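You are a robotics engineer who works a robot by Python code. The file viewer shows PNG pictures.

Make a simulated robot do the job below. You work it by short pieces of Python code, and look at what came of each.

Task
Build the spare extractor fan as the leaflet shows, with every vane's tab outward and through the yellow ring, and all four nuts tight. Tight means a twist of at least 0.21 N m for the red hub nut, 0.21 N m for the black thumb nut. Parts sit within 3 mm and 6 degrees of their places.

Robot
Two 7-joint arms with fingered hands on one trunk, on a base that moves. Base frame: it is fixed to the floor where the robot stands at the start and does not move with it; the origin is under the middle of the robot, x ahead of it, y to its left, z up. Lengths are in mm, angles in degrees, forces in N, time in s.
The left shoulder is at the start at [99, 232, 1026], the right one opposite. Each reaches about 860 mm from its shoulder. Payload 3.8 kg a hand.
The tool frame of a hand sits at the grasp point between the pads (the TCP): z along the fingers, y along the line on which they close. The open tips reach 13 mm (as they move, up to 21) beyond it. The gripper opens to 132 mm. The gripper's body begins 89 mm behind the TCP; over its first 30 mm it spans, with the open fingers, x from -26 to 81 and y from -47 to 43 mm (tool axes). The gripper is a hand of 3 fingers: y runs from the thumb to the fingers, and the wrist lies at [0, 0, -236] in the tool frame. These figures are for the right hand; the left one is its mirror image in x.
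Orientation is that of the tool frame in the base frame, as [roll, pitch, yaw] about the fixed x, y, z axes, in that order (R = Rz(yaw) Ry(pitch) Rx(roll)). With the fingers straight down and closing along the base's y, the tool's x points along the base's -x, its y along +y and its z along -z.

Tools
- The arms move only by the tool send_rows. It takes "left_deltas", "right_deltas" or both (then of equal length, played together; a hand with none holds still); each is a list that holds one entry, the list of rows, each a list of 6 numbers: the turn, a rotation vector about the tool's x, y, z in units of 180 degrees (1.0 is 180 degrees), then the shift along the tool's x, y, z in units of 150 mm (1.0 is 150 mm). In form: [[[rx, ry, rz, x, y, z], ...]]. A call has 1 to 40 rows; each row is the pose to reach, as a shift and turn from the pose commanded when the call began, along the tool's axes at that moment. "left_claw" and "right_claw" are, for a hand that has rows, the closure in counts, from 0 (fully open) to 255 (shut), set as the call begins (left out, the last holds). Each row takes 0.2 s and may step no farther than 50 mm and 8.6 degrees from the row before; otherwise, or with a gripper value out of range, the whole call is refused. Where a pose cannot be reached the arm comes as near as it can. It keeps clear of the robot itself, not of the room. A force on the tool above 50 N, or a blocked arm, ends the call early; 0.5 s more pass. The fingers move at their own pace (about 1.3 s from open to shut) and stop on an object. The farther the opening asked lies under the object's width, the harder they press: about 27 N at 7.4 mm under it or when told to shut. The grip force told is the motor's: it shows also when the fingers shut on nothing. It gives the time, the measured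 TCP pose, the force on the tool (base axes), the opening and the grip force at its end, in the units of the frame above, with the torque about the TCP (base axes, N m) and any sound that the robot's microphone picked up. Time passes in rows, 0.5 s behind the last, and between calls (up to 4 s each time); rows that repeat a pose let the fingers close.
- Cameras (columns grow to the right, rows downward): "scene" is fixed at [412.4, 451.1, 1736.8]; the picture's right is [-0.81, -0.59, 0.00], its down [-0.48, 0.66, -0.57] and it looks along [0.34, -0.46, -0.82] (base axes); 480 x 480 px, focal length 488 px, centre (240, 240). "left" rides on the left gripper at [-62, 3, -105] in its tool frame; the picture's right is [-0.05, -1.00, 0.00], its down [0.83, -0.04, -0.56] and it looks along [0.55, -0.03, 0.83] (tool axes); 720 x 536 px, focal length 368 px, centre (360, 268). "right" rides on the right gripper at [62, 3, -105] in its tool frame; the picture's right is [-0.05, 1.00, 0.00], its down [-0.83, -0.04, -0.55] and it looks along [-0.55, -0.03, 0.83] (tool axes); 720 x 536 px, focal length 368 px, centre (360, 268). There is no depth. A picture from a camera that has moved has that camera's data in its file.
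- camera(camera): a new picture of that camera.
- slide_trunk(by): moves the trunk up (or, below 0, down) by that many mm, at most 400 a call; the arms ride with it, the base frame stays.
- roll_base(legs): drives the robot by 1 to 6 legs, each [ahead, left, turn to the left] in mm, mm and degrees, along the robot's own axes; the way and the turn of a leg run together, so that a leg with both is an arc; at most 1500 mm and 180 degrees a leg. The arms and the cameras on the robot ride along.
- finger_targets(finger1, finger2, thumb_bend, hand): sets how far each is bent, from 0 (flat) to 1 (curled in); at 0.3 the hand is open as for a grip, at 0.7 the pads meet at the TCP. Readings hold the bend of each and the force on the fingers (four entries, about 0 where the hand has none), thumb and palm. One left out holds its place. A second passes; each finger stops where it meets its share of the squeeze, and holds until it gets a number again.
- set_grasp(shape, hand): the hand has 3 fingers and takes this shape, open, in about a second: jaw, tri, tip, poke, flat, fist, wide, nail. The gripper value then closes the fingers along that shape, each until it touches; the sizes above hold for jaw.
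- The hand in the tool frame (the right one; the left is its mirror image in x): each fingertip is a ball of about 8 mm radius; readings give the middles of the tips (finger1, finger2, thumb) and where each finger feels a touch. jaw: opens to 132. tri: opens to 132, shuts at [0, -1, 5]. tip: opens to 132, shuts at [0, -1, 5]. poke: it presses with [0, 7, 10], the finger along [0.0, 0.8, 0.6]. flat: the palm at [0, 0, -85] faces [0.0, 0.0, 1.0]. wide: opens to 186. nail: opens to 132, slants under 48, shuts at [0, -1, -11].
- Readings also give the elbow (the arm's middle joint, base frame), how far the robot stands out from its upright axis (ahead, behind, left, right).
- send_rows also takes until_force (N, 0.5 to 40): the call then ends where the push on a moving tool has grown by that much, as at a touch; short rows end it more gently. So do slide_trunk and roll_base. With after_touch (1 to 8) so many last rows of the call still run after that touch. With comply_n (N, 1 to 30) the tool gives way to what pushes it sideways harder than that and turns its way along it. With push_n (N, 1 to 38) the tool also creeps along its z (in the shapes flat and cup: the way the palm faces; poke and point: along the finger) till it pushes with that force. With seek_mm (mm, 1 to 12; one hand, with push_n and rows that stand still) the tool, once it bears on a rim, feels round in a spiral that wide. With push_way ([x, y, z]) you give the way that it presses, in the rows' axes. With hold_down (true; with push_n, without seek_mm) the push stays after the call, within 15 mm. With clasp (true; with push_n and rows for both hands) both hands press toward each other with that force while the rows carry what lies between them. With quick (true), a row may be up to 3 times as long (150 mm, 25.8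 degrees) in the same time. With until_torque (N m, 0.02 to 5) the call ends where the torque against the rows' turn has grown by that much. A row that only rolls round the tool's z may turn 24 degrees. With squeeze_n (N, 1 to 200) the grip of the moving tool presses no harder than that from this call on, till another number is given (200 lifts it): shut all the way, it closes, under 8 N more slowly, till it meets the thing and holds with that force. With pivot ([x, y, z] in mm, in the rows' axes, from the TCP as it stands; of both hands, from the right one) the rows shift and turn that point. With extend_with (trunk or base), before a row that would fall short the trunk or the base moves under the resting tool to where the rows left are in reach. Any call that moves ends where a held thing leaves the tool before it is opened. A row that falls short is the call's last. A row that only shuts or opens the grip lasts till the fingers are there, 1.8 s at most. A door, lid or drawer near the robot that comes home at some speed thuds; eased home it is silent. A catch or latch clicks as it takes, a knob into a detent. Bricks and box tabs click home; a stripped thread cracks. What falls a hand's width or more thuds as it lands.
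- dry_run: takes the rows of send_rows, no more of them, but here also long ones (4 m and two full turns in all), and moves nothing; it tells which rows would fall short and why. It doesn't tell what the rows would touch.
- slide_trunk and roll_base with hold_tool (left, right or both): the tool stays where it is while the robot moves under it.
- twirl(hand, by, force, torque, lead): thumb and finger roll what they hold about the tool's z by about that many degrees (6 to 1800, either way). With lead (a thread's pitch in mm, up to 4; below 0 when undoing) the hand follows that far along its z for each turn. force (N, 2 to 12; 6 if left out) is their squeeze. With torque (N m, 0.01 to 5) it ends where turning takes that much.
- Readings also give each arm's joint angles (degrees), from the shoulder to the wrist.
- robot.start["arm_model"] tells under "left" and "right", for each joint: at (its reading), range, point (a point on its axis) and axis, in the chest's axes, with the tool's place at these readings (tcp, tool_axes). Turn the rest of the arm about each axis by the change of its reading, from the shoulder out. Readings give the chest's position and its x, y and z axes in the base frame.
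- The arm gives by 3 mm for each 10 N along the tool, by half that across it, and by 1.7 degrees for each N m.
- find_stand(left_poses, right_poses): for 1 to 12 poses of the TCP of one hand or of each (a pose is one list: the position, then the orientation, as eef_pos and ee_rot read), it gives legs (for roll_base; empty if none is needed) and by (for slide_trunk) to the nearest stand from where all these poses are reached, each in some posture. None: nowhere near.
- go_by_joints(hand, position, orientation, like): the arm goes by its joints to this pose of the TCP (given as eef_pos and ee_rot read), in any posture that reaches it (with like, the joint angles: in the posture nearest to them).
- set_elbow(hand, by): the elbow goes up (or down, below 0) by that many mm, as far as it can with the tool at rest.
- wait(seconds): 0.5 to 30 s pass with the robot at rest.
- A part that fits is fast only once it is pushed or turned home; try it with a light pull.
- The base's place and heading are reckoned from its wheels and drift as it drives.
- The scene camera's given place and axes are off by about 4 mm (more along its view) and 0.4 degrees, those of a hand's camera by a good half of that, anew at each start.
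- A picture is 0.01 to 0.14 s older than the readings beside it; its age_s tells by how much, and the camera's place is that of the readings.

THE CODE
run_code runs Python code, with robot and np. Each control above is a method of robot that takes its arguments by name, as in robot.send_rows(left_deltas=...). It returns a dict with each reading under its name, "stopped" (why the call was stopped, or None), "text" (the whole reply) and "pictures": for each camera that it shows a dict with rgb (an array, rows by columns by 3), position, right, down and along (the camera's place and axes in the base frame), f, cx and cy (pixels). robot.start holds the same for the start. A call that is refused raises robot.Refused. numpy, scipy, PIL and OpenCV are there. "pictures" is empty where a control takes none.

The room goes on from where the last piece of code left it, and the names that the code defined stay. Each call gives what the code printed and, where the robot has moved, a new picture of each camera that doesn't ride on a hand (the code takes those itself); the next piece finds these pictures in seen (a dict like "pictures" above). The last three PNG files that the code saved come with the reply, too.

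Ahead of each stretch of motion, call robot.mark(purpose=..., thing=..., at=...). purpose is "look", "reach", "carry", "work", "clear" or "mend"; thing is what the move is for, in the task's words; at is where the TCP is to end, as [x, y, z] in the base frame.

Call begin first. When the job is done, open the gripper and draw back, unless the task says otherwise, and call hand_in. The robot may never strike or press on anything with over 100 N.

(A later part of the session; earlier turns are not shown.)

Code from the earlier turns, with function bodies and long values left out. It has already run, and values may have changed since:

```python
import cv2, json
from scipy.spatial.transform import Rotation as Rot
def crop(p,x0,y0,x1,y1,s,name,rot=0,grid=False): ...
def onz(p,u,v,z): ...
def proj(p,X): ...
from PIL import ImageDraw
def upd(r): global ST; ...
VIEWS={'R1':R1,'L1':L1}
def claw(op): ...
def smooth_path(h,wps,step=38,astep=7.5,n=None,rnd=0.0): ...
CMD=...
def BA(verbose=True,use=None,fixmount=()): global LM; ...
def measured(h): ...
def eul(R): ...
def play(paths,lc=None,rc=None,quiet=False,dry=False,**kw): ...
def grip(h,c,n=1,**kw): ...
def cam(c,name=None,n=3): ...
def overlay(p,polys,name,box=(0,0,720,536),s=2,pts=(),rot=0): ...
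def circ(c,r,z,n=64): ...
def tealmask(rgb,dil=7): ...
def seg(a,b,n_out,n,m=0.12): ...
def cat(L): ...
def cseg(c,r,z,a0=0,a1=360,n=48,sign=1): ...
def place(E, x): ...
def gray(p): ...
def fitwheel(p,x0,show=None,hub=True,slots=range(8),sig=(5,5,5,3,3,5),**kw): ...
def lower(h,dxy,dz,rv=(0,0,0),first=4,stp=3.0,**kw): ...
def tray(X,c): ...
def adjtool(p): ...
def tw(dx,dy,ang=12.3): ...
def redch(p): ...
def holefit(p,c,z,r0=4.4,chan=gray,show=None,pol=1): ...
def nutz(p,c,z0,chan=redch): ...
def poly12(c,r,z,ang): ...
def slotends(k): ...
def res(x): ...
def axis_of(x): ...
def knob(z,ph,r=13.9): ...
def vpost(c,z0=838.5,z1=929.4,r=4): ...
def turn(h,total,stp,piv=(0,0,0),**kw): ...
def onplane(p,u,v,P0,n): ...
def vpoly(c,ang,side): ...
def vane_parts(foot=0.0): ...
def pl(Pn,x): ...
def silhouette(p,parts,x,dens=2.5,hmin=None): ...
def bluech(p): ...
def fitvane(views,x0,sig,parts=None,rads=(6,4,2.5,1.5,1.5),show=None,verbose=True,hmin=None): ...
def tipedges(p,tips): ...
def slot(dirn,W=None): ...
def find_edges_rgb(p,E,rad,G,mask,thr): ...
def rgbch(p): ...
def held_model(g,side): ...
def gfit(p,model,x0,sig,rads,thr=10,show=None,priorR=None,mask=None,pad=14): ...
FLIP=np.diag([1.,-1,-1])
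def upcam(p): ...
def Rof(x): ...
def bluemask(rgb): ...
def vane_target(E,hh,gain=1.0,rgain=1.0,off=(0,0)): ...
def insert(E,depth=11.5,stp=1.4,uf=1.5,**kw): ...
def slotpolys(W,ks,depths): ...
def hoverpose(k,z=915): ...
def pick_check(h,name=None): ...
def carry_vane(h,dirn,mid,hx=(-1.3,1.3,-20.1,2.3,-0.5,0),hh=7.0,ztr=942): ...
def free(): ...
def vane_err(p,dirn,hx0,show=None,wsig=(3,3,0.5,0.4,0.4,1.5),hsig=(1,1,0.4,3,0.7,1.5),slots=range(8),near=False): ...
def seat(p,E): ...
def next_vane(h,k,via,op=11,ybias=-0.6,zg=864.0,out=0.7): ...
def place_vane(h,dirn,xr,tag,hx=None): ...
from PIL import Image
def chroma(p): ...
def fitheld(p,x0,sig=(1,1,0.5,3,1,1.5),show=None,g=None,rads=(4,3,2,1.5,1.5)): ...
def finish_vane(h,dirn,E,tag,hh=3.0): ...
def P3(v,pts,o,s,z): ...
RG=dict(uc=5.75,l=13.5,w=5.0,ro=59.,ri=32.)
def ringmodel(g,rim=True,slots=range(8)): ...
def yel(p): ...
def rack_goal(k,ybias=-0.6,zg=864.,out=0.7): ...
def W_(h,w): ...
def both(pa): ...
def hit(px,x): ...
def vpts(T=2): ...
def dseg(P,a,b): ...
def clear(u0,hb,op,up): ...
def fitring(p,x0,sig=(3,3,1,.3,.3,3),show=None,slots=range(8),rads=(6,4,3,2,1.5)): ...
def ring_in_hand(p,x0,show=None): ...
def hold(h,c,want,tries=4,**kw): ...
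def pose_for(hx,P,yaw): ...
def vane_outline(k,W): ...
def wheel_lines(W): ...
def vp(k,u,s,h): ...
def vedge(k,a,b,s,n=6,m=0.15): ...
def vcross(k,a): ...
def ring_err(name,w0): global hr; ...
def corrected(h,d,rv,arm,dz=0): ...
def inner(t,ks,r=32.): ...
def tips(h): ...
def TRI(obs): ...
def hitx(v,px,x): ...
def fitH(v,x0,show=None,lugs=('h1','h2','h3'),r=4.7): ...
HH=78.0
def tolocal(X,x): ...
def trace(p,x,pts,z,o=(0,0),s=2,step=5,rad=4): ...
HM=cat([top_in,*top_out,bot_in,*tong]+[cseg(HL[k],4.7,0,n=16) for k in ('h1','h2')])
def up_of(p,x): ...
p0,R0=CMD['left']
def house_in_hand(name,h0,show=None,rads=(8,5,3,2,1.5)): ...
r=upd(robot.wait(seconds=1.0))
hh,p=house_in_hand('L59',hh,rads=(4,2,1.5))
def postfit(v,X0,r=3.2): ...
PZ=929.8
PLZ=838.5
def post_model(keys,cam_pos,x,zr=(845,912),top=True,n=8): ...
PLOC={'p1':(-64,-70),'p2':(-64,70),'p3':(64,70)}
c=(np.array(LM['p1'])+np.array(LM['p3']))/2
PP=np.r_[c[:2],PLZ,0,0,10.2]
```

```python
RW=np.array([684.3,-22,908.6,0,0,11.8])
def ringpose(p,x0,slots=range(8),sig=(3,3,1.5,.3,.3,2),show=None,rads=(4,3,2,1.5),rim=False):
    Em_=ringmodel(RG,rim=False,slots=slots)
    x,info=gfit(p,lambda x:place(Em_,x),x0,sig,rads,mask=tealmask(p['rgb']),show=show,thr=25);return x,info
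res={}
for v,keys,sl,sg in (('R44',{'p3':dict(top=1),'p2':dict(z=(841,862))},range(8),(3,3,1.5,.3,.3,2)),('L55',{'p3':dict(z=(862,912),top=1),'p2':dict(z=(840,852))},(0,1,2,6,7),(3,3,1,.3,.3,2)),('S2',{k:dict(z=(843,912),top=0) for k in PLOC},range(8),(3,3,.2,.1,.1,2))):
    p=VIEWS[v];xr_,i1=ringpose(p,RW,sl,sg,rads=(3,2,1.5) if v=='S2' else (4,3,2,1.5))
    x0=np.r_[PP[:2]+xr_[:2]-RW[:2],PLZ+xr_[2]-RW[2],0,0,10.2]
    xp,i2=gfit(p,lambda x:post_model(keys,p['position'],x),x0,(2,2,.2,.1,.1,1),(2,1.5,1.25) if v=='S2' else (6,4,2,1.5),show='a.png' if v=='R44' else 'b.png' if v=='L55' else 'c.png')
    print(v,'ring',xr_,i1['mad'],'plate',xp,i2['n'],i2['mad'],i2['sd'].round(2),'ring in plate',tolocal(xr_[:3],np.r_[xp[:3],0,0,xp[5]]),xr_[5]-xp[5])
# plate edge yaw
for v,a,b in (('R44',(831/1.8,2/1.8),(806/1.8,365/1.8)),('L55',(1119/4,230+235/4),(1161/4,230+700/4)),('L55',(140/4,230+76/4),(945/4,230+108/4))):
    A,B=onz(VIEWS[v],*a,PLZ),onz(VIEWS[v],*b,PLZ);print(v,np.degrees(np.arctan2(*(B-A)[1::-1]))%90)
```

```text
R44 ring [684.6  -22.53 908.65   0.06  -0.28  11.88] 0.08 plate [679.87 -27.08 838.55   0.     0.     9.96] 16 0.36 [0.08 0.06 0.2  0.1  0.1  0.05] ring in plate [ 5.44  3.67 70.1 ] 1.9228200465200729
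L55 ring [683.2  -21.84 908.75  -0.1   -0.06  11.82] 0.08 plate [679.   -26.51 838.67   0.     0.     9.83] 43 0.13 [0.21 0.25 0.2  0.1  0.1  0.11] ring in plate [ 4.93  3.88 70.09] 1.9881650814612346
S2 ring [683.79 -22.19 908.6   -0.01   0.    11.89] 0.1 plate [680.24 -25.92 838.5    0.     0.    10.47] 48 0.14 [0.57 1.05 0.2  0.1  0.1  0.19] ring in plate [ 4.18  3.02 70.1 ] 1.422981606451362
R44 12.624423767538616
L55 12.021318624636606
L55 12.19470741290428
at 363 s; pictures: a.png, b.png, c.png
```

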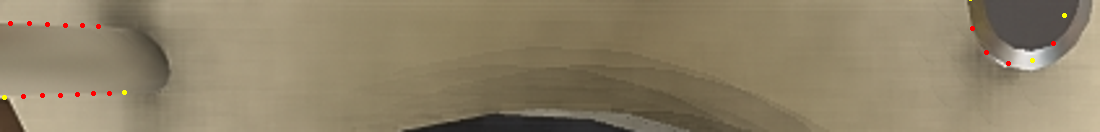

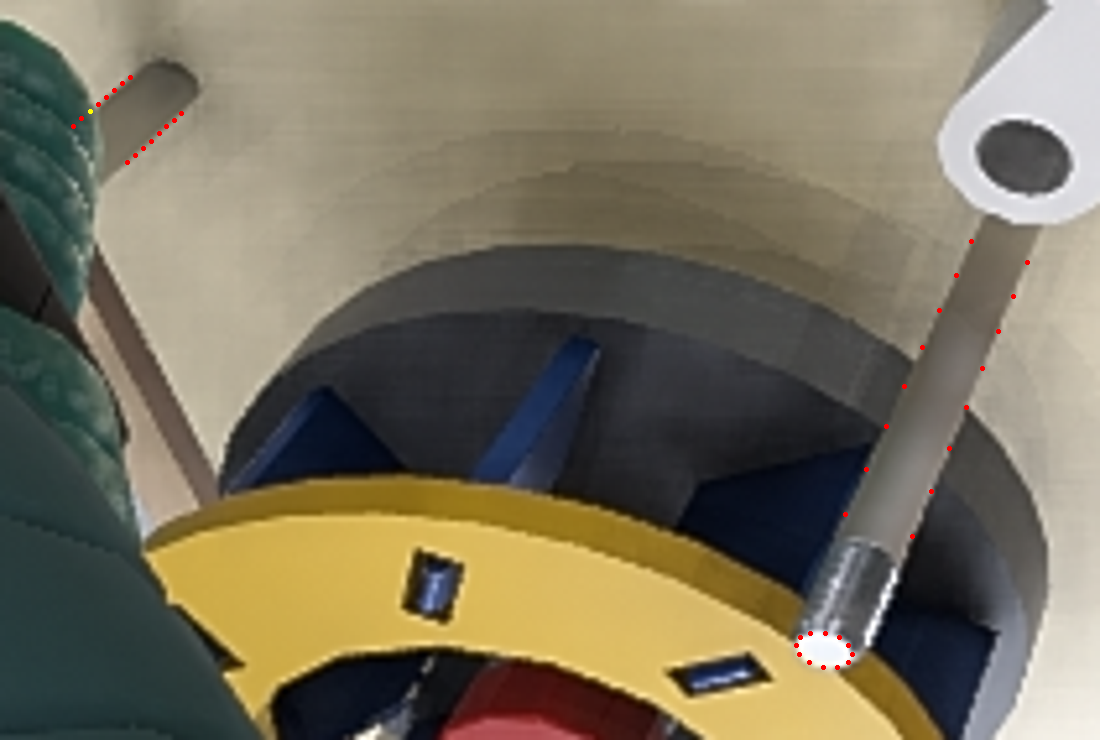

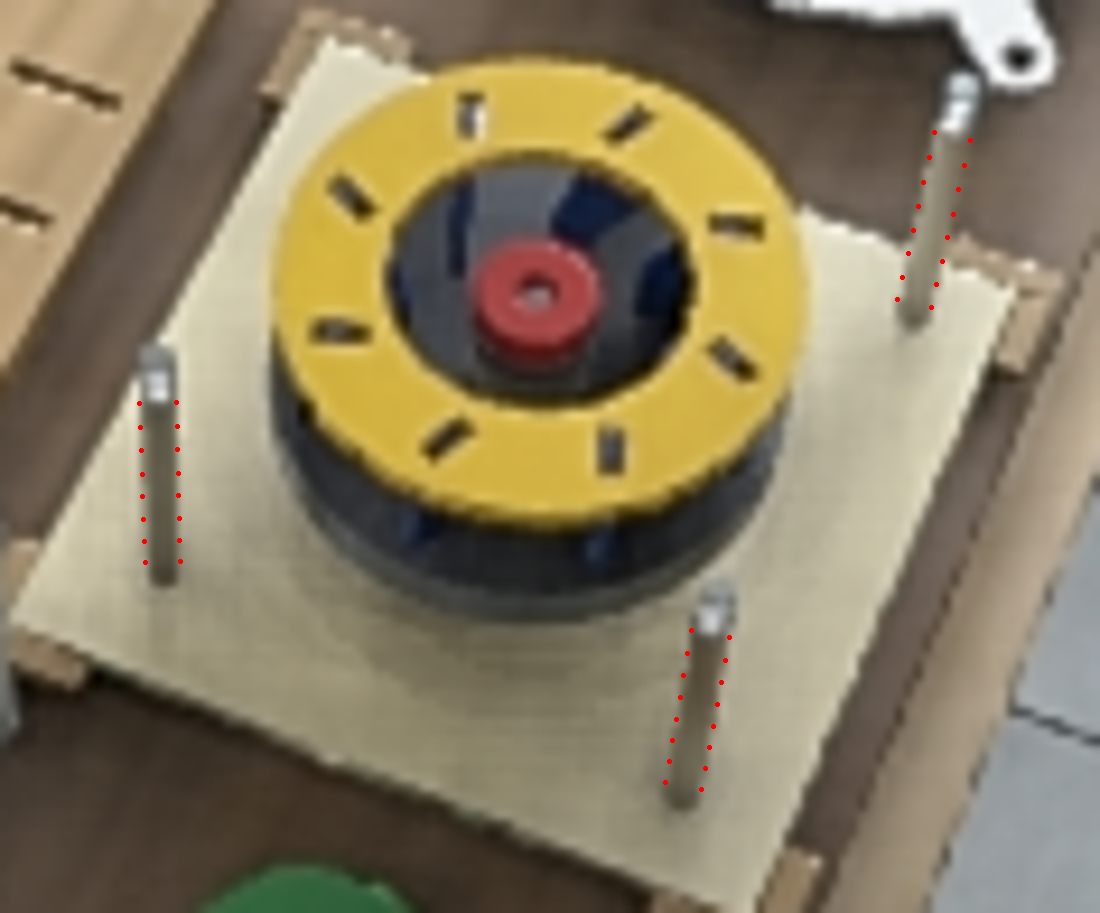

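```python
RIP=np.array([5.0,3.7]);PP=np.array([679.2,-26.4,PLZ,0,0,9.95])
pe,Re=pose_for(hh,[PP[0],PP[1],PZ+6+HH],PP[5]);print(pe,eul(Re))
p0,R0=CMD['left']
w=[(p0+[0,0,40],R0),(p0+[-3,-5,92],-98),(np.r_[p0[:2]*0.7+pe[:2]*0.3,1019],-150),(np.r_[p0[:2]*0.2+pe[:2]*0.8,1019],-222),(pe+[0,0,8],Re),(pe,Re)]
path=smooth_path('left',W_('left',w),step=20,astep=7.5);print(len(path))
x=play({'left':path},dry=True)
```

```text
[ 678.43  -22.32 1006.59] [-179.83   -0.12  100.28]
29
29 left hand would fall short: row 28, 29 (row 28: joint 1, 3, 7 at its end (1 is at the shoulder); short by 3.0 mm and 40.0 degrees; another posture of the arm reaches the last pose; with extend_with the robot looks for a place from which the rows are in reach)
left fingertips at the last pose, as now bent (base frame): [[759.0, -21.0, 1005.0], [755.0, 3.0, 1006.0], [597.0, -38.0, 1008.0]]
at 363 s; pictures: scene
```

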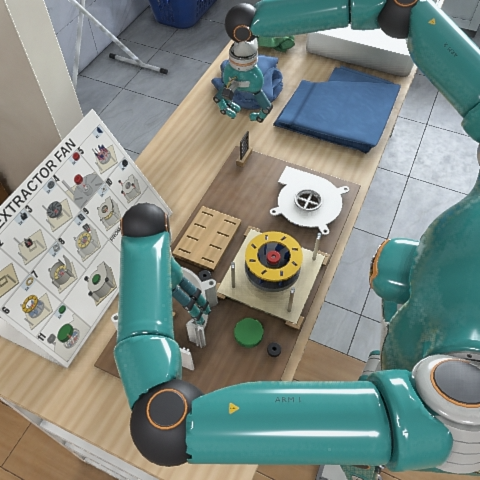

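```python
pe,Re=pose_for(hh,[PP[0],PP[1],PZ+9+HH],PP[5]+2.4)
w=[(p0+[0,0,40],R0),(p0+[-3,-5,92],-98),(np.r_[p0[:2]*0.7+pe[:2]*0.3,1019],-150),(np.r_[p0[:2]*0.2+pe[:2]*0.8,1019],-222),(pe+[0,0,5],Re),(pe,Re)]
path=smooth_path('left',W_('left',w),step=20,astep=7.5)
x=play({'left':path},dry=True)
if 'every row is in' in x['text']:
    robot.mark(purpose="carry",thing="white housing",at=[float(pe[0]),float(pe[1]),909])
    r=play({'left':path});print(r['left_joint angles'],r.get('left_touch'))
    cam('left',n=1);hh,p=house_in_hand('L60',hh,rads=(4,2,1.5))
    Image.fromarray(p['rgb']).resize((1440,1072),Image.BICUBIC).save('a.png')
```

```text
28 every row is in reach
left pos [678.3, -23.8, 1011.6] rot [-179.7, -0.3, 102.8] err [ 0.  -1.4  2. ] F [1.1, -0.1, -2.6] T [-0.01, 0.01, -0.01] open 143.5 grip 21.8
   ['clock: 368.5'] | stopped: None
[104.0, 32.4, -62.8, 104.5, -83.9, 100.0, -82.3] [[-9.7, 73.4, -6.0], [11.2, 75.2, -5.3], [-0.6, -74.0, -3.9]]
cam None tool [ 677.59  -24.44 1011.61] camerr [-1.2 -2.6  2. ]
cam L60 tool [ 677.59  -24.44 1011.61] camerr [-1.2 -2.6  2. ]
housing in hand [ -4.14  -0.43   7.13  -0.38   0.71 -90.33] 137 0.16
at 369 s; pictures: scene, a.png
```

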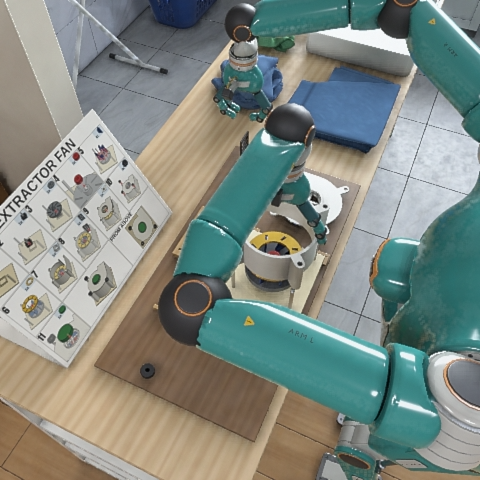

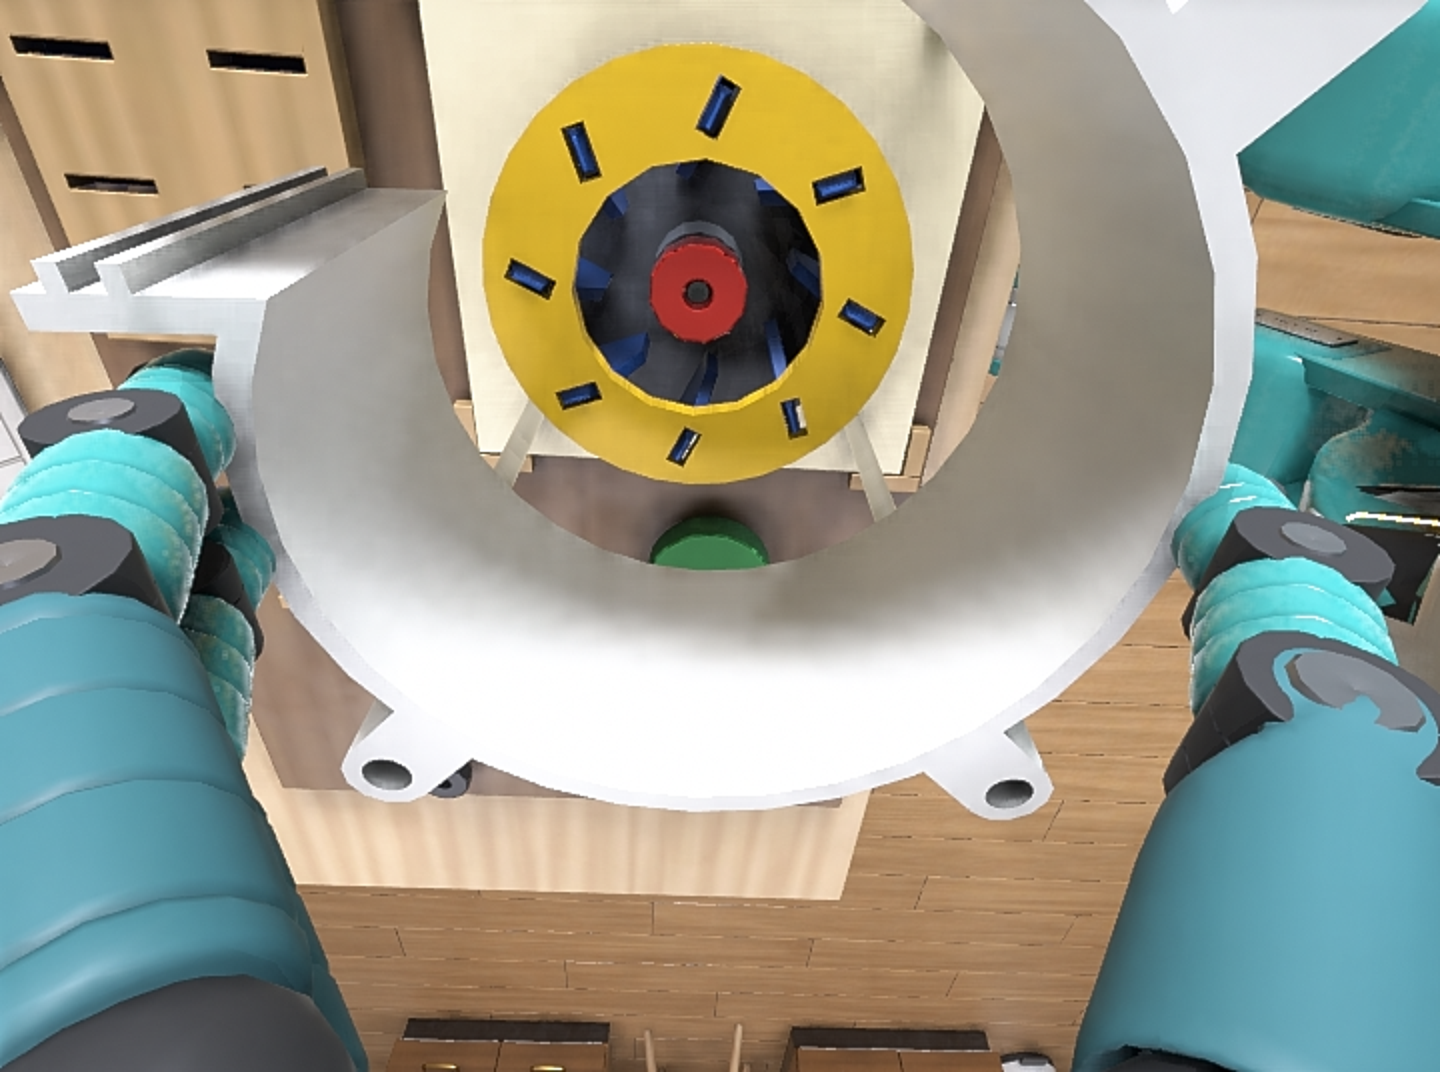

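```python
def plate_from_ring(xr_):
    yaw=xr_[5]-1.9;Rr=Rof(np.r_[0,0,0,xr_[3],xr_[4],yaw]);return np.r_[xr_[:3]-Rr@np.r_[RIP,70.1],xr_[3],xr_[4],yaw]
def house_err(p,hh,zr=(842,875),show='a.png'):
    xr_,i1=ringpose(p,RW,sig=(3,3,2,.15,.15,1));xp=plate_from_ring(xr_)
    keys={'p3':dict(z=zr),'p2':dict(z=zr)};dz=xp[2]-PLZ
    xp2,i2=gfit(p,lambda x:post_model(keys,p['position'],x),xp,(.7,.7,.1,.05,.05,.4),(3,2,1.5),show=show)
    t,Rr=adjtool(p);Ru=Rr@FLIP;Rh=Ru@Rof(hh);ch=t+Ru@hh[:3]
    print('ring',xr_,i1['mad'],'\nplate',xp,'with posts',xp2,i2['n'],i2['mad'])
    D=np.array([ch+Rh@np.r_[PLOC[k],-HH]-pl(np.array([[*PLOC[k],PZ-PLZ]]),xp2)[0] for k in PLOC]);print('lug bottom - post tip',D.round(1).tolist())
    b=ch+Rh@[0,0,-HH];d=b-pl(np.array([[0,0,PZ-PLZ]]),xp2)[0];rv=Rot.from_matrix(Rof(xp2)@Rh.T).as_rotvec()
    print('centre',d,'corr',np.degrees(rv));return d,rv,b-t,xp2
d,rv,arm,xp=house_err(p,hh)
```

```text
ring [683.81 -24.19 909.5   -0.01  -0.02  11.81] 0.09 
plate [679.54 -28.71 839.4   -0.01  -0.02   9.91] with posts [679.66 -28.36 839.4   -0.01  -0.02   9.82] 29 0.12
lug bottom - post tip [[3.1, -2.7, 10.3], [-3.0, -3.9, 9.5], [-4.1, 1.7, 9.7]]
centre [-0.46 -0.51 10.01] corr [ 0.32  0.14 -2.55]
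at 369 s; pictures: a.png
```

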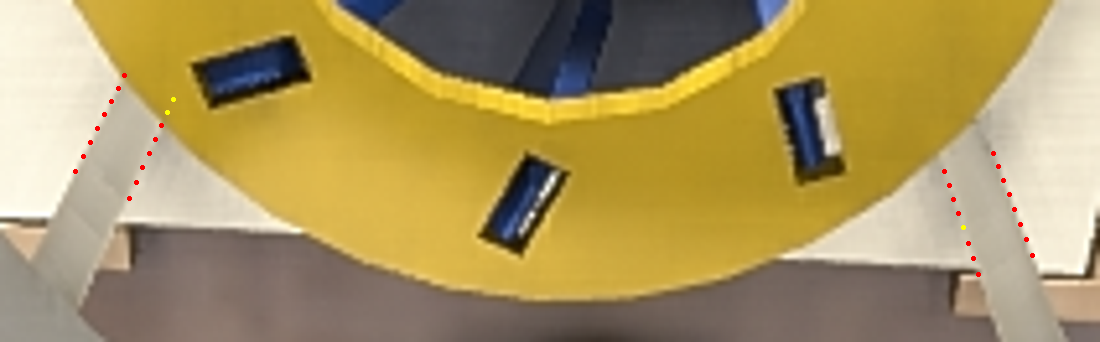

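```python
r=play({'left':[corrected('left',d*f,rv*f,arm,z) for f,z in ((0.5,2),(0.9,4.5),(1,6.5))]})
hh,p=house_in_hand('L61',hh,rads=(4,2,1.5));d,rv,arm,xp=house_err(p,hh,zr=(848,885))
```

```text
left pos [677.8, -24.0, 1003.5] rot [-179.8, -0.3, 100.2] err [-1.3 -1.8  0.4] F [-0.3, -0.2, -3.1] T [-0.02, -0.01, -0.01] open 143.5 grip 22.1
   ['clock: 369.5'] | stopped: None
cam L61 tool [ 677.48  -24.45 1003.9 ] camerr [-1.8 -2.6  1.1]
housing in hand [ -4.11  -0.45   7.12  -0.38   0.66 -90.33] 139 0.17
ring [682.97 -24.34 908.76  -0.02   0.    11.84] 0.06 
plate [678.68 -28.87 838.67  -0.02   0.     9.94] with posts [678.79 -28.42 838.67  -0.02   0.     9.85] 30 0.09
lug bottom - post tip [[0.1, -0.4, 3.3], [0.2, -0.4, 2.5], [0.2, -0.5, 2.8]]
centre [ 0.14 -0.48  3.03] corr [0.28 0.19 0.04]
at 370 s; pictures: scene, a.png
```

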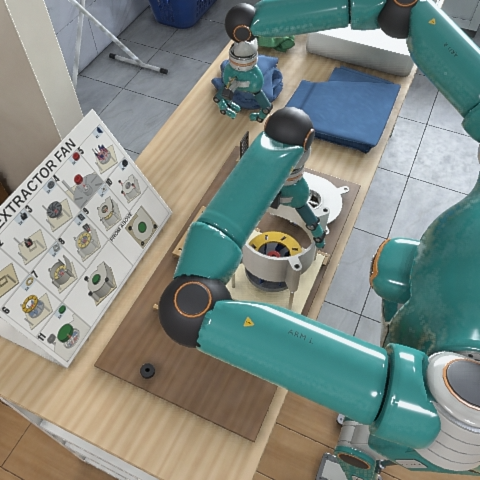

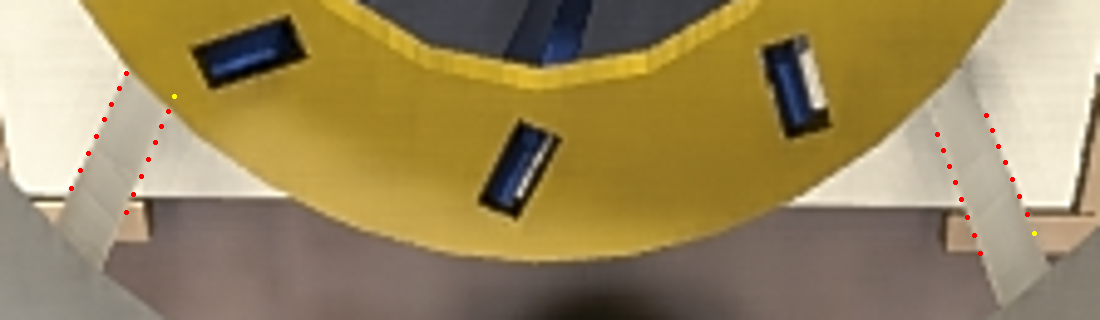

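```python
zs=[0.5,2,3.5,5.5,8,12]+list(np.arange(17,88,5))+[90.5,93,94.5,96]
z0=measured('left')[0][2]
r=play({'left':[corrected('left',d,rv,arm,z) for z in zs]},until_force=5)
print('dz',z0-measured('left')[0][2],r.get('left_touch'))
hh,p=house_in_hand('L62',hh,rads=(4,2,1.5));Image.fromarray(p['rgb']).resize((1440,1072),Image.BICUBIC).save('b.png')
xr_,i1=ringpose(p,RW,sig=(3,3,2,.15,.15,1));t,Rr=adjtool(p);ch=t+Rr@FLIP@hh[:3];print('ring',xr_,'housing top',ch,'over ring',ch[2]-xr_[2],'expected',PLZ+HH-908.6)
```

```text
left pos [679.4, -22.1, 908.9] rot [-179.5, -0.8, 100.2] err [0.9 0.7 0.7] F [-0.5, 0.0, -1.9] T [0.0, -0.06, 0.04] open 143.5 grip 22.3
   ['clock: 374.8'] | stopped: None
dz 94.60000000000002 [[-9.6, 74.0, -4.4], [10.5, 74.8, -4.9], [0.3, -73.6, -4.2]]
cam L62 tool [679.24 -23.04 908.07] camerr [ 1.3 -1.  -0.9]
housing in hand [ -4.06  -0.59   6.98  -0.48   0.87 -90.38] 86 0.2
ring [683.97 -23.37 908.71  -0.02  -0.08  11.76] housing top [680.6  -27.02 914.99] over ring 6.271119263610899 expected 7.899999999999977
at 375 s; pictures: scene, b.png
```

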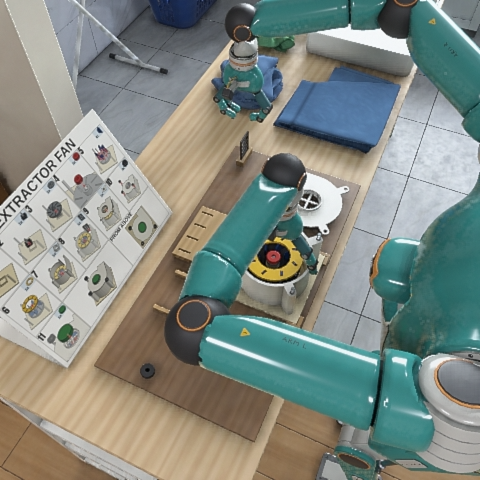

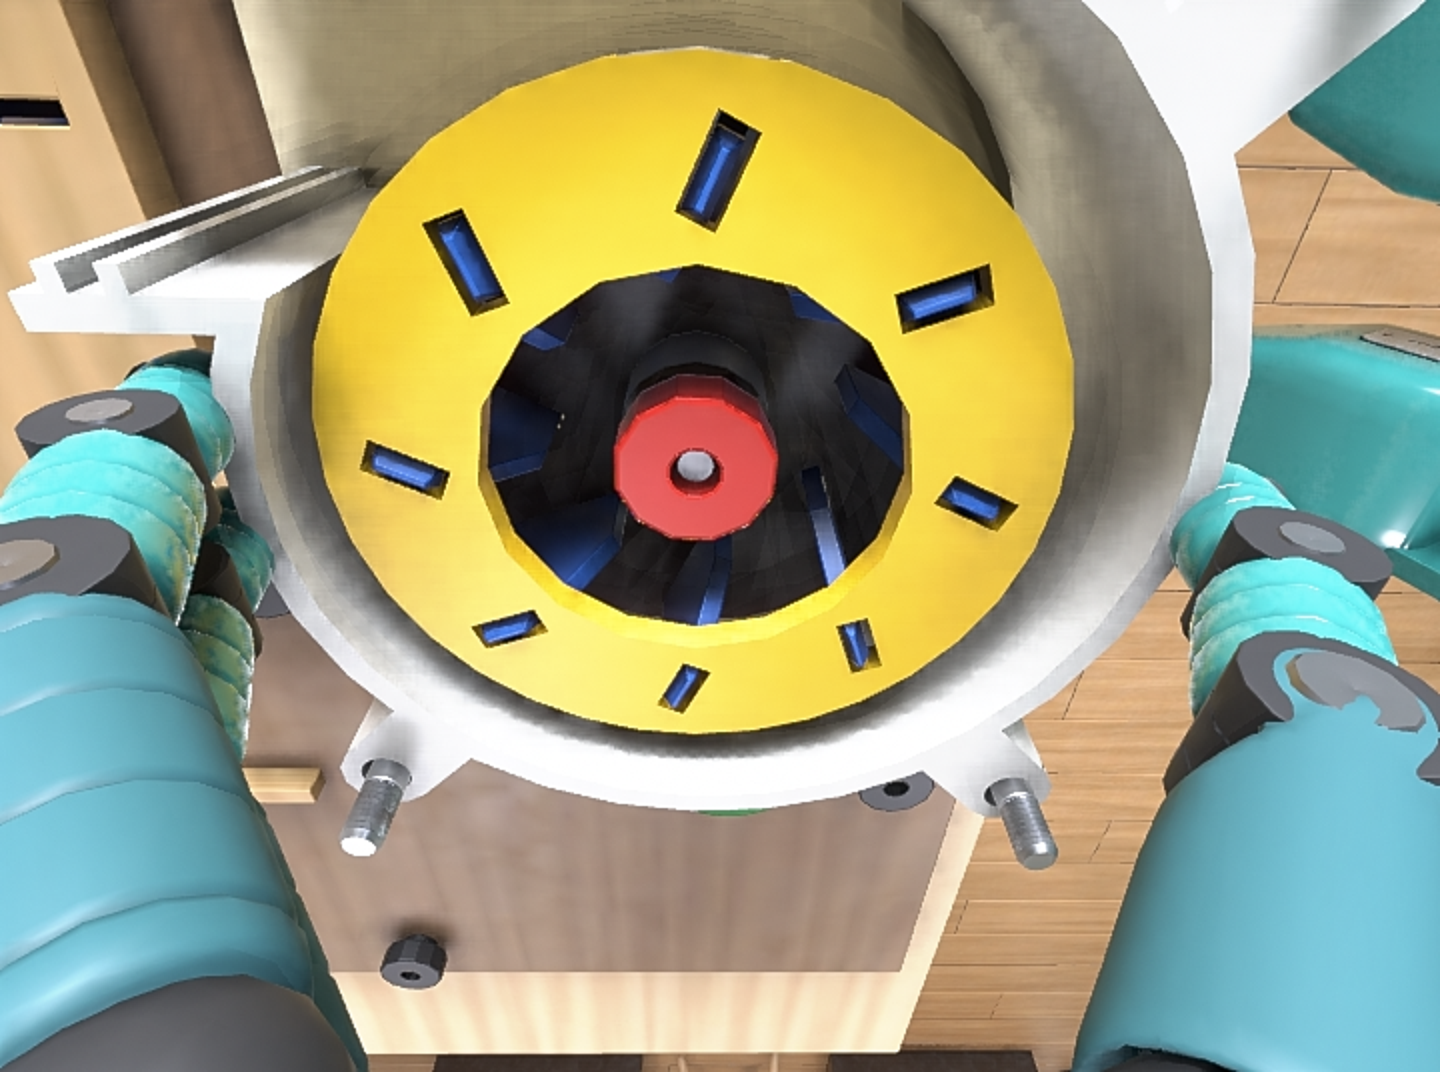

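```python
robot.mark(purpose="clear",thing="white housing",at=[679,-22,960])
r=grip('left',28)
hh,p=house_in_hand('L63',hh,rads=(4,2,1.5),show='a.png')
xr_,i1=ringpose(p,RW,sig=(3,3,2,.15,.15,1));t,Rr=adjtool(p);ch=t+Rr@FLIP@hh[:3];Rh=Rr@FLIP@Rof(hh);print('ring',xr_,'housing top',ch,'over ring',ch[2]-xr_[2],eul(Rh))
# cover pictures
c=np.array([726,-234,844.])
for k,p in VIEWS.items():
    uv=proj(p,c[None])[0];d_=(c-p['position'])@p['along']
    if d_>0 and 20<uv[0]<p['rgb'].shape[1]-20 and 20<uv[1]<p['rgb'].shape[0]-20 and d_<330: print(k,uv.round(),round(d_),end=' | ')
crop(VIEWS['R25'],0,20,300,300,3.6,'b.png',grid=20)
```

```text
left pos [679.4, -22.1, 908.9] rot [-179.5, -0.8, 100.2] err [0.9 0.7 0.7] F [-0.9, -0.1, 0.3] T [0.01, -0.03, -0.02] open 163.0 grip 0.1
   ['clock: 375.9'] | stopped: None
   tips [[-12.1, 90.4, -5.0], [12.4, 91.0, -4.7], [0.4, -92.6, -6.8]] ff [0.0, 0.0, 0.0, 0.1, 0.0, 0.1] {}
cam L63 tool [679.24 -23.06 908.06] camerr [ 1.3 -1.1 -1. ]
housing in hand [ -4.02  -0.52   6.98  -0.54   0.85 -90.34] 88 0.18
ring [683.98 -23.39 908.82  -0.    -0.08  11.78] housing top [680.53 -27.01 914.98] over ring 6.160524481304492 [-0.07 -0.1   9.8 ]
L4 [341. 486.] 263 | L5 [339. 507.] 252 | L6 [344. 397.] 325 | L8 [342. 410.] 314 | L9 [348. 466.] 275 | L12 [133. 488.] 312 | L17 [341. 425.] 309 | L18 [340. 442.] 297 | L19 [341. 440.] 294 | L20 [341. 440.] 294 | L21 [343. 439.] 292 | R17a [ 92. 383.] 247 | R17b [ 77. 398.] 235 | R18a [ 77. 398.] 235 | R18b [ 87. 381.] 242 | R18c [ 79. 391.] 235 | R19 [570. 486.] 246 | R20a [301. 459.] 312 | R20b [297. 454.] 310 | R20c [296. 466.] 303 | R21 [628. 483.] 244 | R22a [493. 441.] 309 | R22b [495. 440.] 308 | R22c [506. 452.] 297 | R23 [661. 431.] 214 | R24a [695. 324.] 241 | R24b [686. 331.] 245 | R25 [130. 176.]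 253 | L44a [232. 379.] 272 | L44b [239. 382.] 274 | L44c [239. 382.] 274 | L44d [251. 399.] 270 | L44e [250. 401.] 268 | L44f [250. 401.] 268 | R26 [ 25. 326.] 173 | R39 [311. 439.] 300 | R40 [311. 439.] 300 | R41 [312. 439.] 298 | R42 [309. 448.] 293 | R43 [309. 451.] 289 | R44 [309. 451.] 289 |
at 376 s; pictures: scene, a.png, b.png
```

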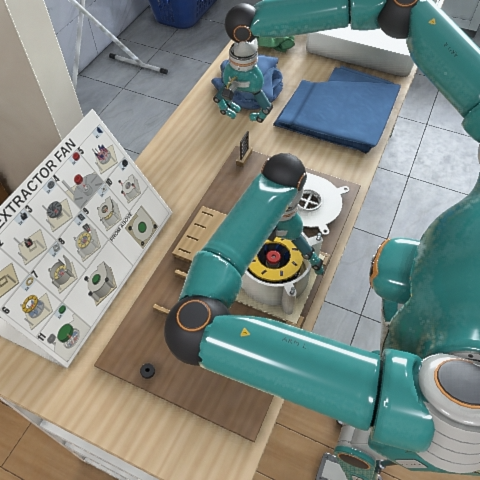

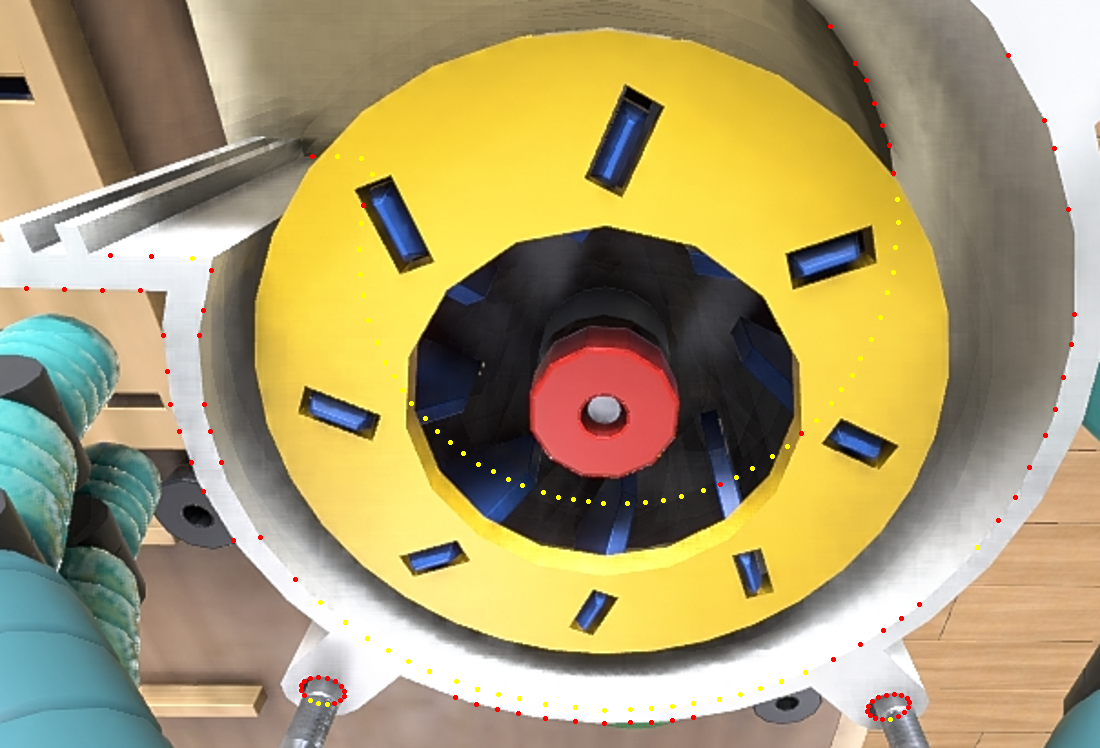

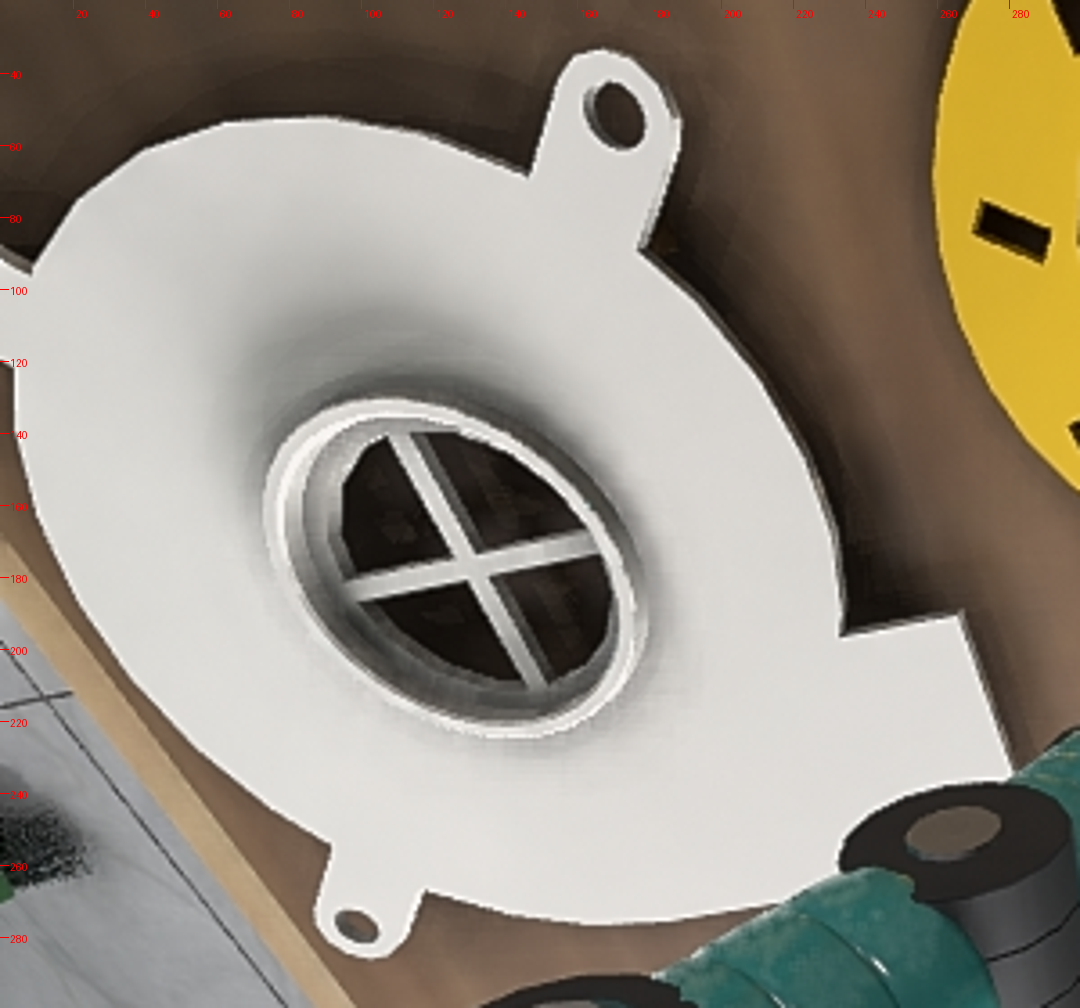

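```python
HP2=np.array([680.5,-27.0,915.0,0,0,9.8])
def grille_edges(g,W=23.,T=2.0,Hh=77.,zlow=-58,faces=(1,-1)):
    z=(0,0,1);L=[]
    for s in (1,-1):
        L+=[seg((W,s*T,-2),(W,s*T,zlow),z,14,0.05),seg((-W+2,s*T,0),(W-2,s*T,0),z,10,0.05)]
    L+=[seg((W,-T,-2),(W,T,-2),z,3,0.25),seg((-W+2,-T,0),(-W+2,T,0),z,3,0.25)]
    return cat(L)
GP=np.array([937.7,-265.2,907.8,0,0,102.])
x,info=gfit(VIEWS['R45'],lambda x:place(grille_edges(None),x),GP,(2,2,0.5,0.5,0.5,1),(4,3,2,1.5),show='a.png',thr=6);print(x,info);GP=x
ims=[]
for v,s in (('R2',-2),('R1',-2),('R33',2),('R26',-2)):
    u=np.arange(-30,30,1/8);h=np.arange(5,-80,-1/8);U,H_=np.meshgrid(u,h);X=pl(np.c_[U.ravel(),np.full(U.size,-s),H_.ravel()],GP)
    uv=proj(VIEWS[v],X).reshape(*U.shape,2)-.5;ims.append(cv2.remap(VIEWS[v]['rgb'],uv[...,0].astype(np.float32),uv[...,1].astype(np.float32),cv2.INTER_CUBIC))
I=Image.fromarray(np.hstack(ims[:3]));d_=ImageDraw.Draw(I)
for h in range(0,-80,-5):
    for k in range(3): d_.line([k*480,(5-h)*8,k*480+14,(5-h)*8],fill=(255,0,0));d_.text((k*480+16,(5-h)*8-5),str(h),fill=(255,0,0))
I.save('b.png')
```

```text
[ 938.05 -266.98  907.75    0.2    -0.28  102.11] {'n': 53, 'N': 54, 'mad': 0.19, 'sd': array([0.08, 0.18, 0.43, 0.44, 0.18, 0.25])}
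at 376 s; pictures: a.png, b.png
```

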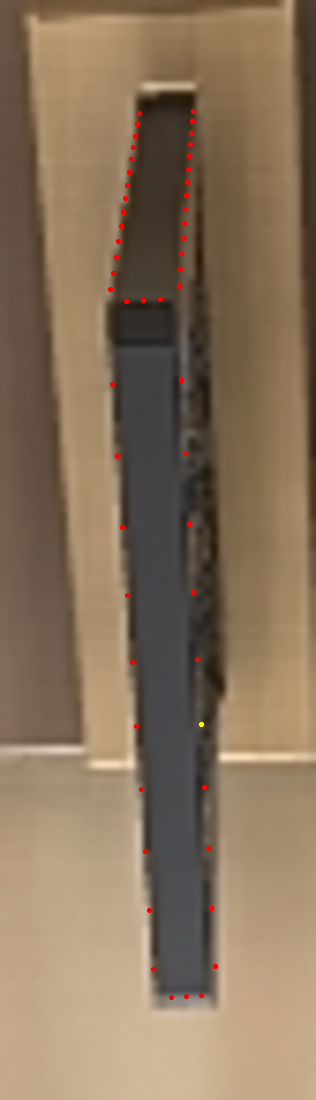

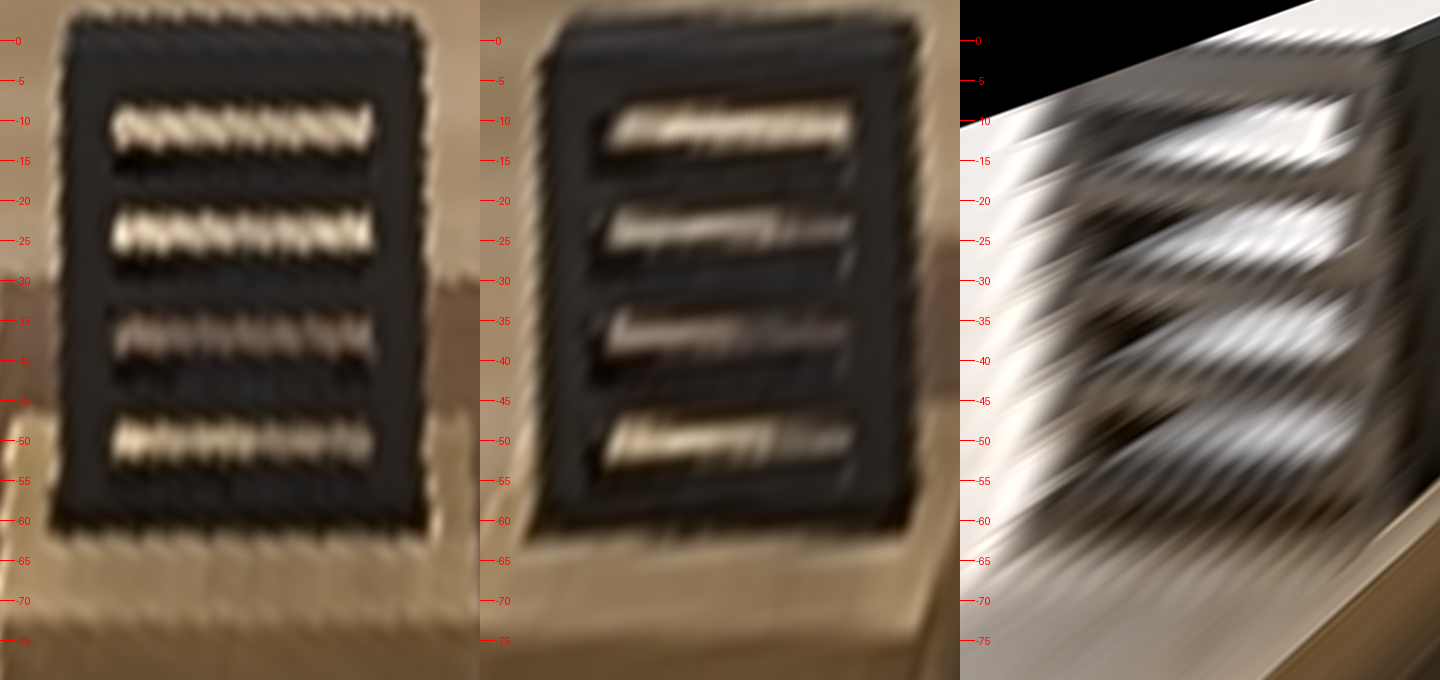

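```python
r=upd(robot.set_grasp(shape='jaw',hand='right'))
def claww(op): return int(np.clip(round(255*(1-op/186.)),0,255))
Ru=Rof([0,0,0,0,0,GP[5]])@Rot.from_euler('x',-3.5,degrees=True).as_matrix();Rg=Ru@FLIP
ball=np.r_[GP[:2],GP[2]-2.6-12.5]           # true height of the opening's middle
g=ball-Ru@np.array([0,0.3,-4.5]);t45=VIEWS['R45']['tool'][0];g[:2]+=(CMD['right'][0]-t45)[:2];print(g)
pr=smooth_path('right',[(g+[0,0,40],Rg),(g+[0,0,14],Rg)],step=6)+[(g+[0,0,z],Rg) for z in (9,4,1,0)]
p,Rr=CMD['left']
pl_=smooth_path('left',W_('left',[(p+[0,0,35],Rr),(p+[5,15,65],-245),((725,180,990),-160),((745,285,960),-83)]),step=30,astep=7.9)
paths=both({'left':pl_,'right':[CMD['right']]*(len(pl_)-len(pr))+pr});print(len(pl_),len(pr));play(paths,dry=True)
robot.mark(purpose="reach",thing="grille",at=g.round(1).tolist())
r=play(paths,rc=claw(13))
p=cam('right','R46');crop(p,220,60,500,400,3,'b.png')
hg0=up_of(p,GP);hg,info=gfit(upcam(p),lambda x:place(grille_edges(None),x),hg0,(2,2,1,1,1,1),(6,4,3,2,1.5),show='a.png',thr=6,mask=tealmask(p['rgb'],3));print(hg0,hg,info,r['right_fingertips'])
```

```text
[ 937.94 -267.44  897.16]
26 15
26 every row is in reach
left pos [745.1, 285.5, 959.1] rot [-180.0, -0.2, -82.7] err [ 0.1  0.5 -0.9] F [0.4, -0.1, 0.2] T [0.01, -0.04, -0.01] open 163.0 grip 0.0
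right pos [937.4, -268.2, 897.4] rot [176.9, 0.2, 102.1] err [-0.5 -0.8  0.2] F [0.0, 0.4, 0.2] T [-0.04, 0.04, 0.03] open 14.6 grip 0.1
   ['clock: 382.4'] | stopped: None
cam R46 tool [ 937.83 -266.59  897.14] camerr [ 0.1  2.8 -0.2]
[-0.46 -0.74 10.58  2.92 -0.32 -0.03] [-1.4  -0.38 10.38  3.06 -1.25 -0.  ] {'n': 54, 'N': 54, 'mad': 0.14, 'sd': array([0.31, 0.05, 0.54, 0.12, 0.56, 0.14])} [[11.7, 14.4, 4.8], [-12.9, 13.9, 5.0], [0.0, -15.6, 3.3]]
at 382 s; pictures: scene, b.png, a.png
```

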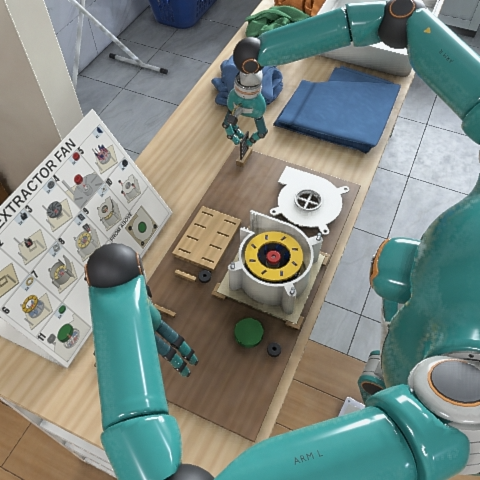

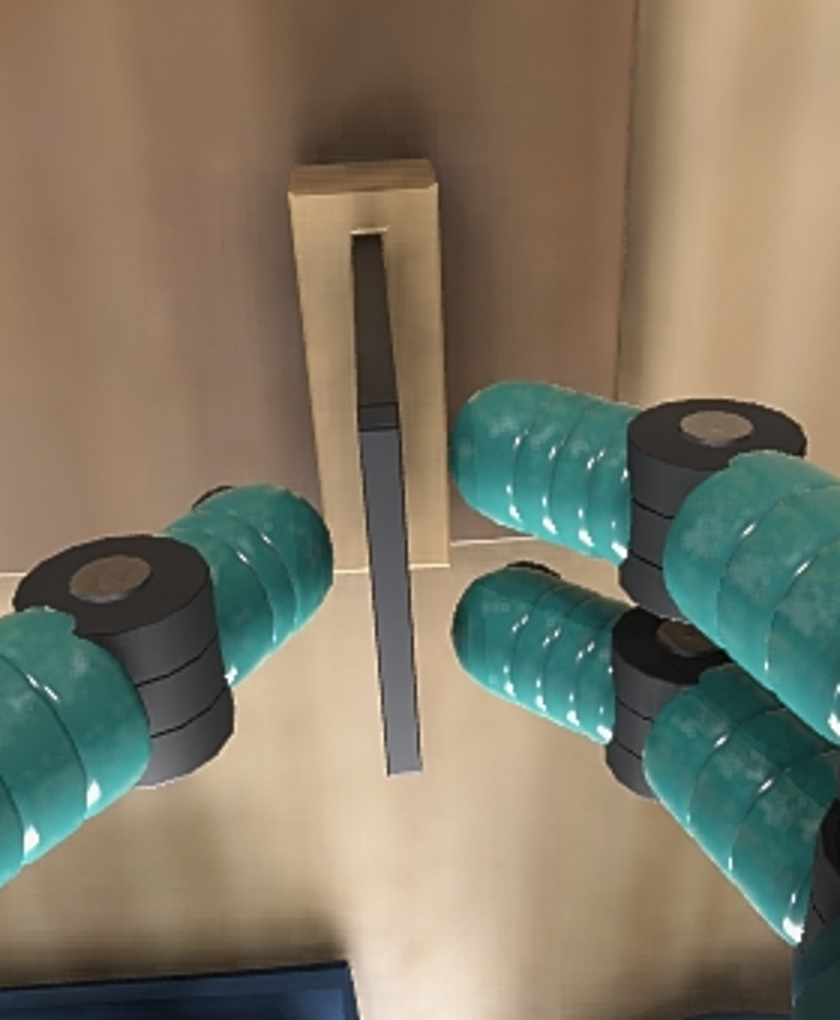

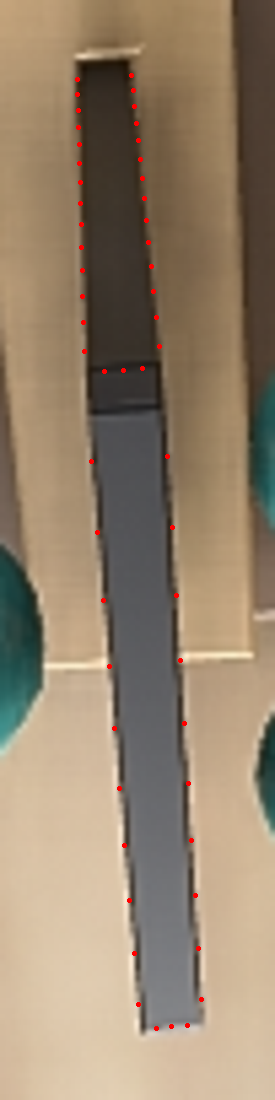

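```python
r=hold('right',255,8,tries=2,squeeze_n=10)
OG=np.r_[pl(np.array([[83.6,-49.2,0]]),HP2)[0],0,0,HP2[5]+91.6]+[0.5,0.3,0,0,0,0];print(OG)
pe,Re=pose_for(np.r_[-1,-0.5,10.5,3.5,-0.7,0],OG[:3]+[0,0,77+9],OG[5]);print(pe,eul(Re))
p0,R0=CMD['right'];up=[(p0+[0,0,z],R0) for z in (2,6,12,20,32)]
keep=CMD['right'];CMD['right']=up[-1]
path=smooth_path('right',[(p0+[-15,20,75],R0),(np.r_[p0[:2]*0.45+pe[:2]*0.55,1002],Re),(pe+[6,-7,9],Re),(pe,Re)],step=28);CMD['right']=keep
robot.mark(purpose="carry",thing="grille",at=[float(pe[0]),float(pe[1]),905])
r=play({'right':up+path});print(r['right_fingertips'],r['right_finger forces'],r.get('right_touch'))
cam('right',n=1);p=cam('right','R47');crop(p,220,60,500,400,3,'b.png');crop(p,300,110,400,230,9,'c.png',grid=10)
```

```text
right pos [937.4, -268.2, 897.6] rot [176.9, 0.2, 102.1] err [-0.5 -0.8  0.4] F [-0.2, -0.1, 0.0] T [-0.03, 0.02, 0.0] open 1.0 grip 9.6
   ['clock: 383.8'] | stopped: None
   tips [[12.4, 7.3, 3.5], [-12.2, 6.9, 5.0], [0.2, -7.1, 2.7]] ff [4.0, 4.3, 0.1, 0.0, 8.4, 0.0] {'right_touch': [[13.5, 1.6, 5.1], [-11.7, 1.9, 5.2], [0.1, -1.6, 3.4]]}
[771.75 -60.95 915.     0.     0.   101.4 ]
[771.72 -60.07 990.48] [176.5    0.7  101.38]
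right pos [771.2, -59.7, 989.6] rot [177.1, 0.6, 101.6] err [-0.5  0.4 -0.9] F [0.5, -0.1, 0.0] T [0.01, -0.01, -0.03] open 1.0 grip 10.4
   ['clock: 387.9'] | stopped: None
[[12.4, 7.3, 3.5], [-12.2, 6.9, 5.0], [0.2, -7.1, 2.7]] [3.8, 4.5, 0.1, 0.1, 8.3, 0.0] [[12.8, 2.0, 5.7], [-12.2, 2.0, 4.5], [-0.2, -2.1, 3.8]]
cam None tool [771.66 -59.21 989.55] camerr [ 0.2  2.1 -1.9]
cam R47 tool [771.66 -59.21 989.55] camerr [ 0.2  2.1 -1.9]
at 388 s; pictures: scene, b.png, c.png
```

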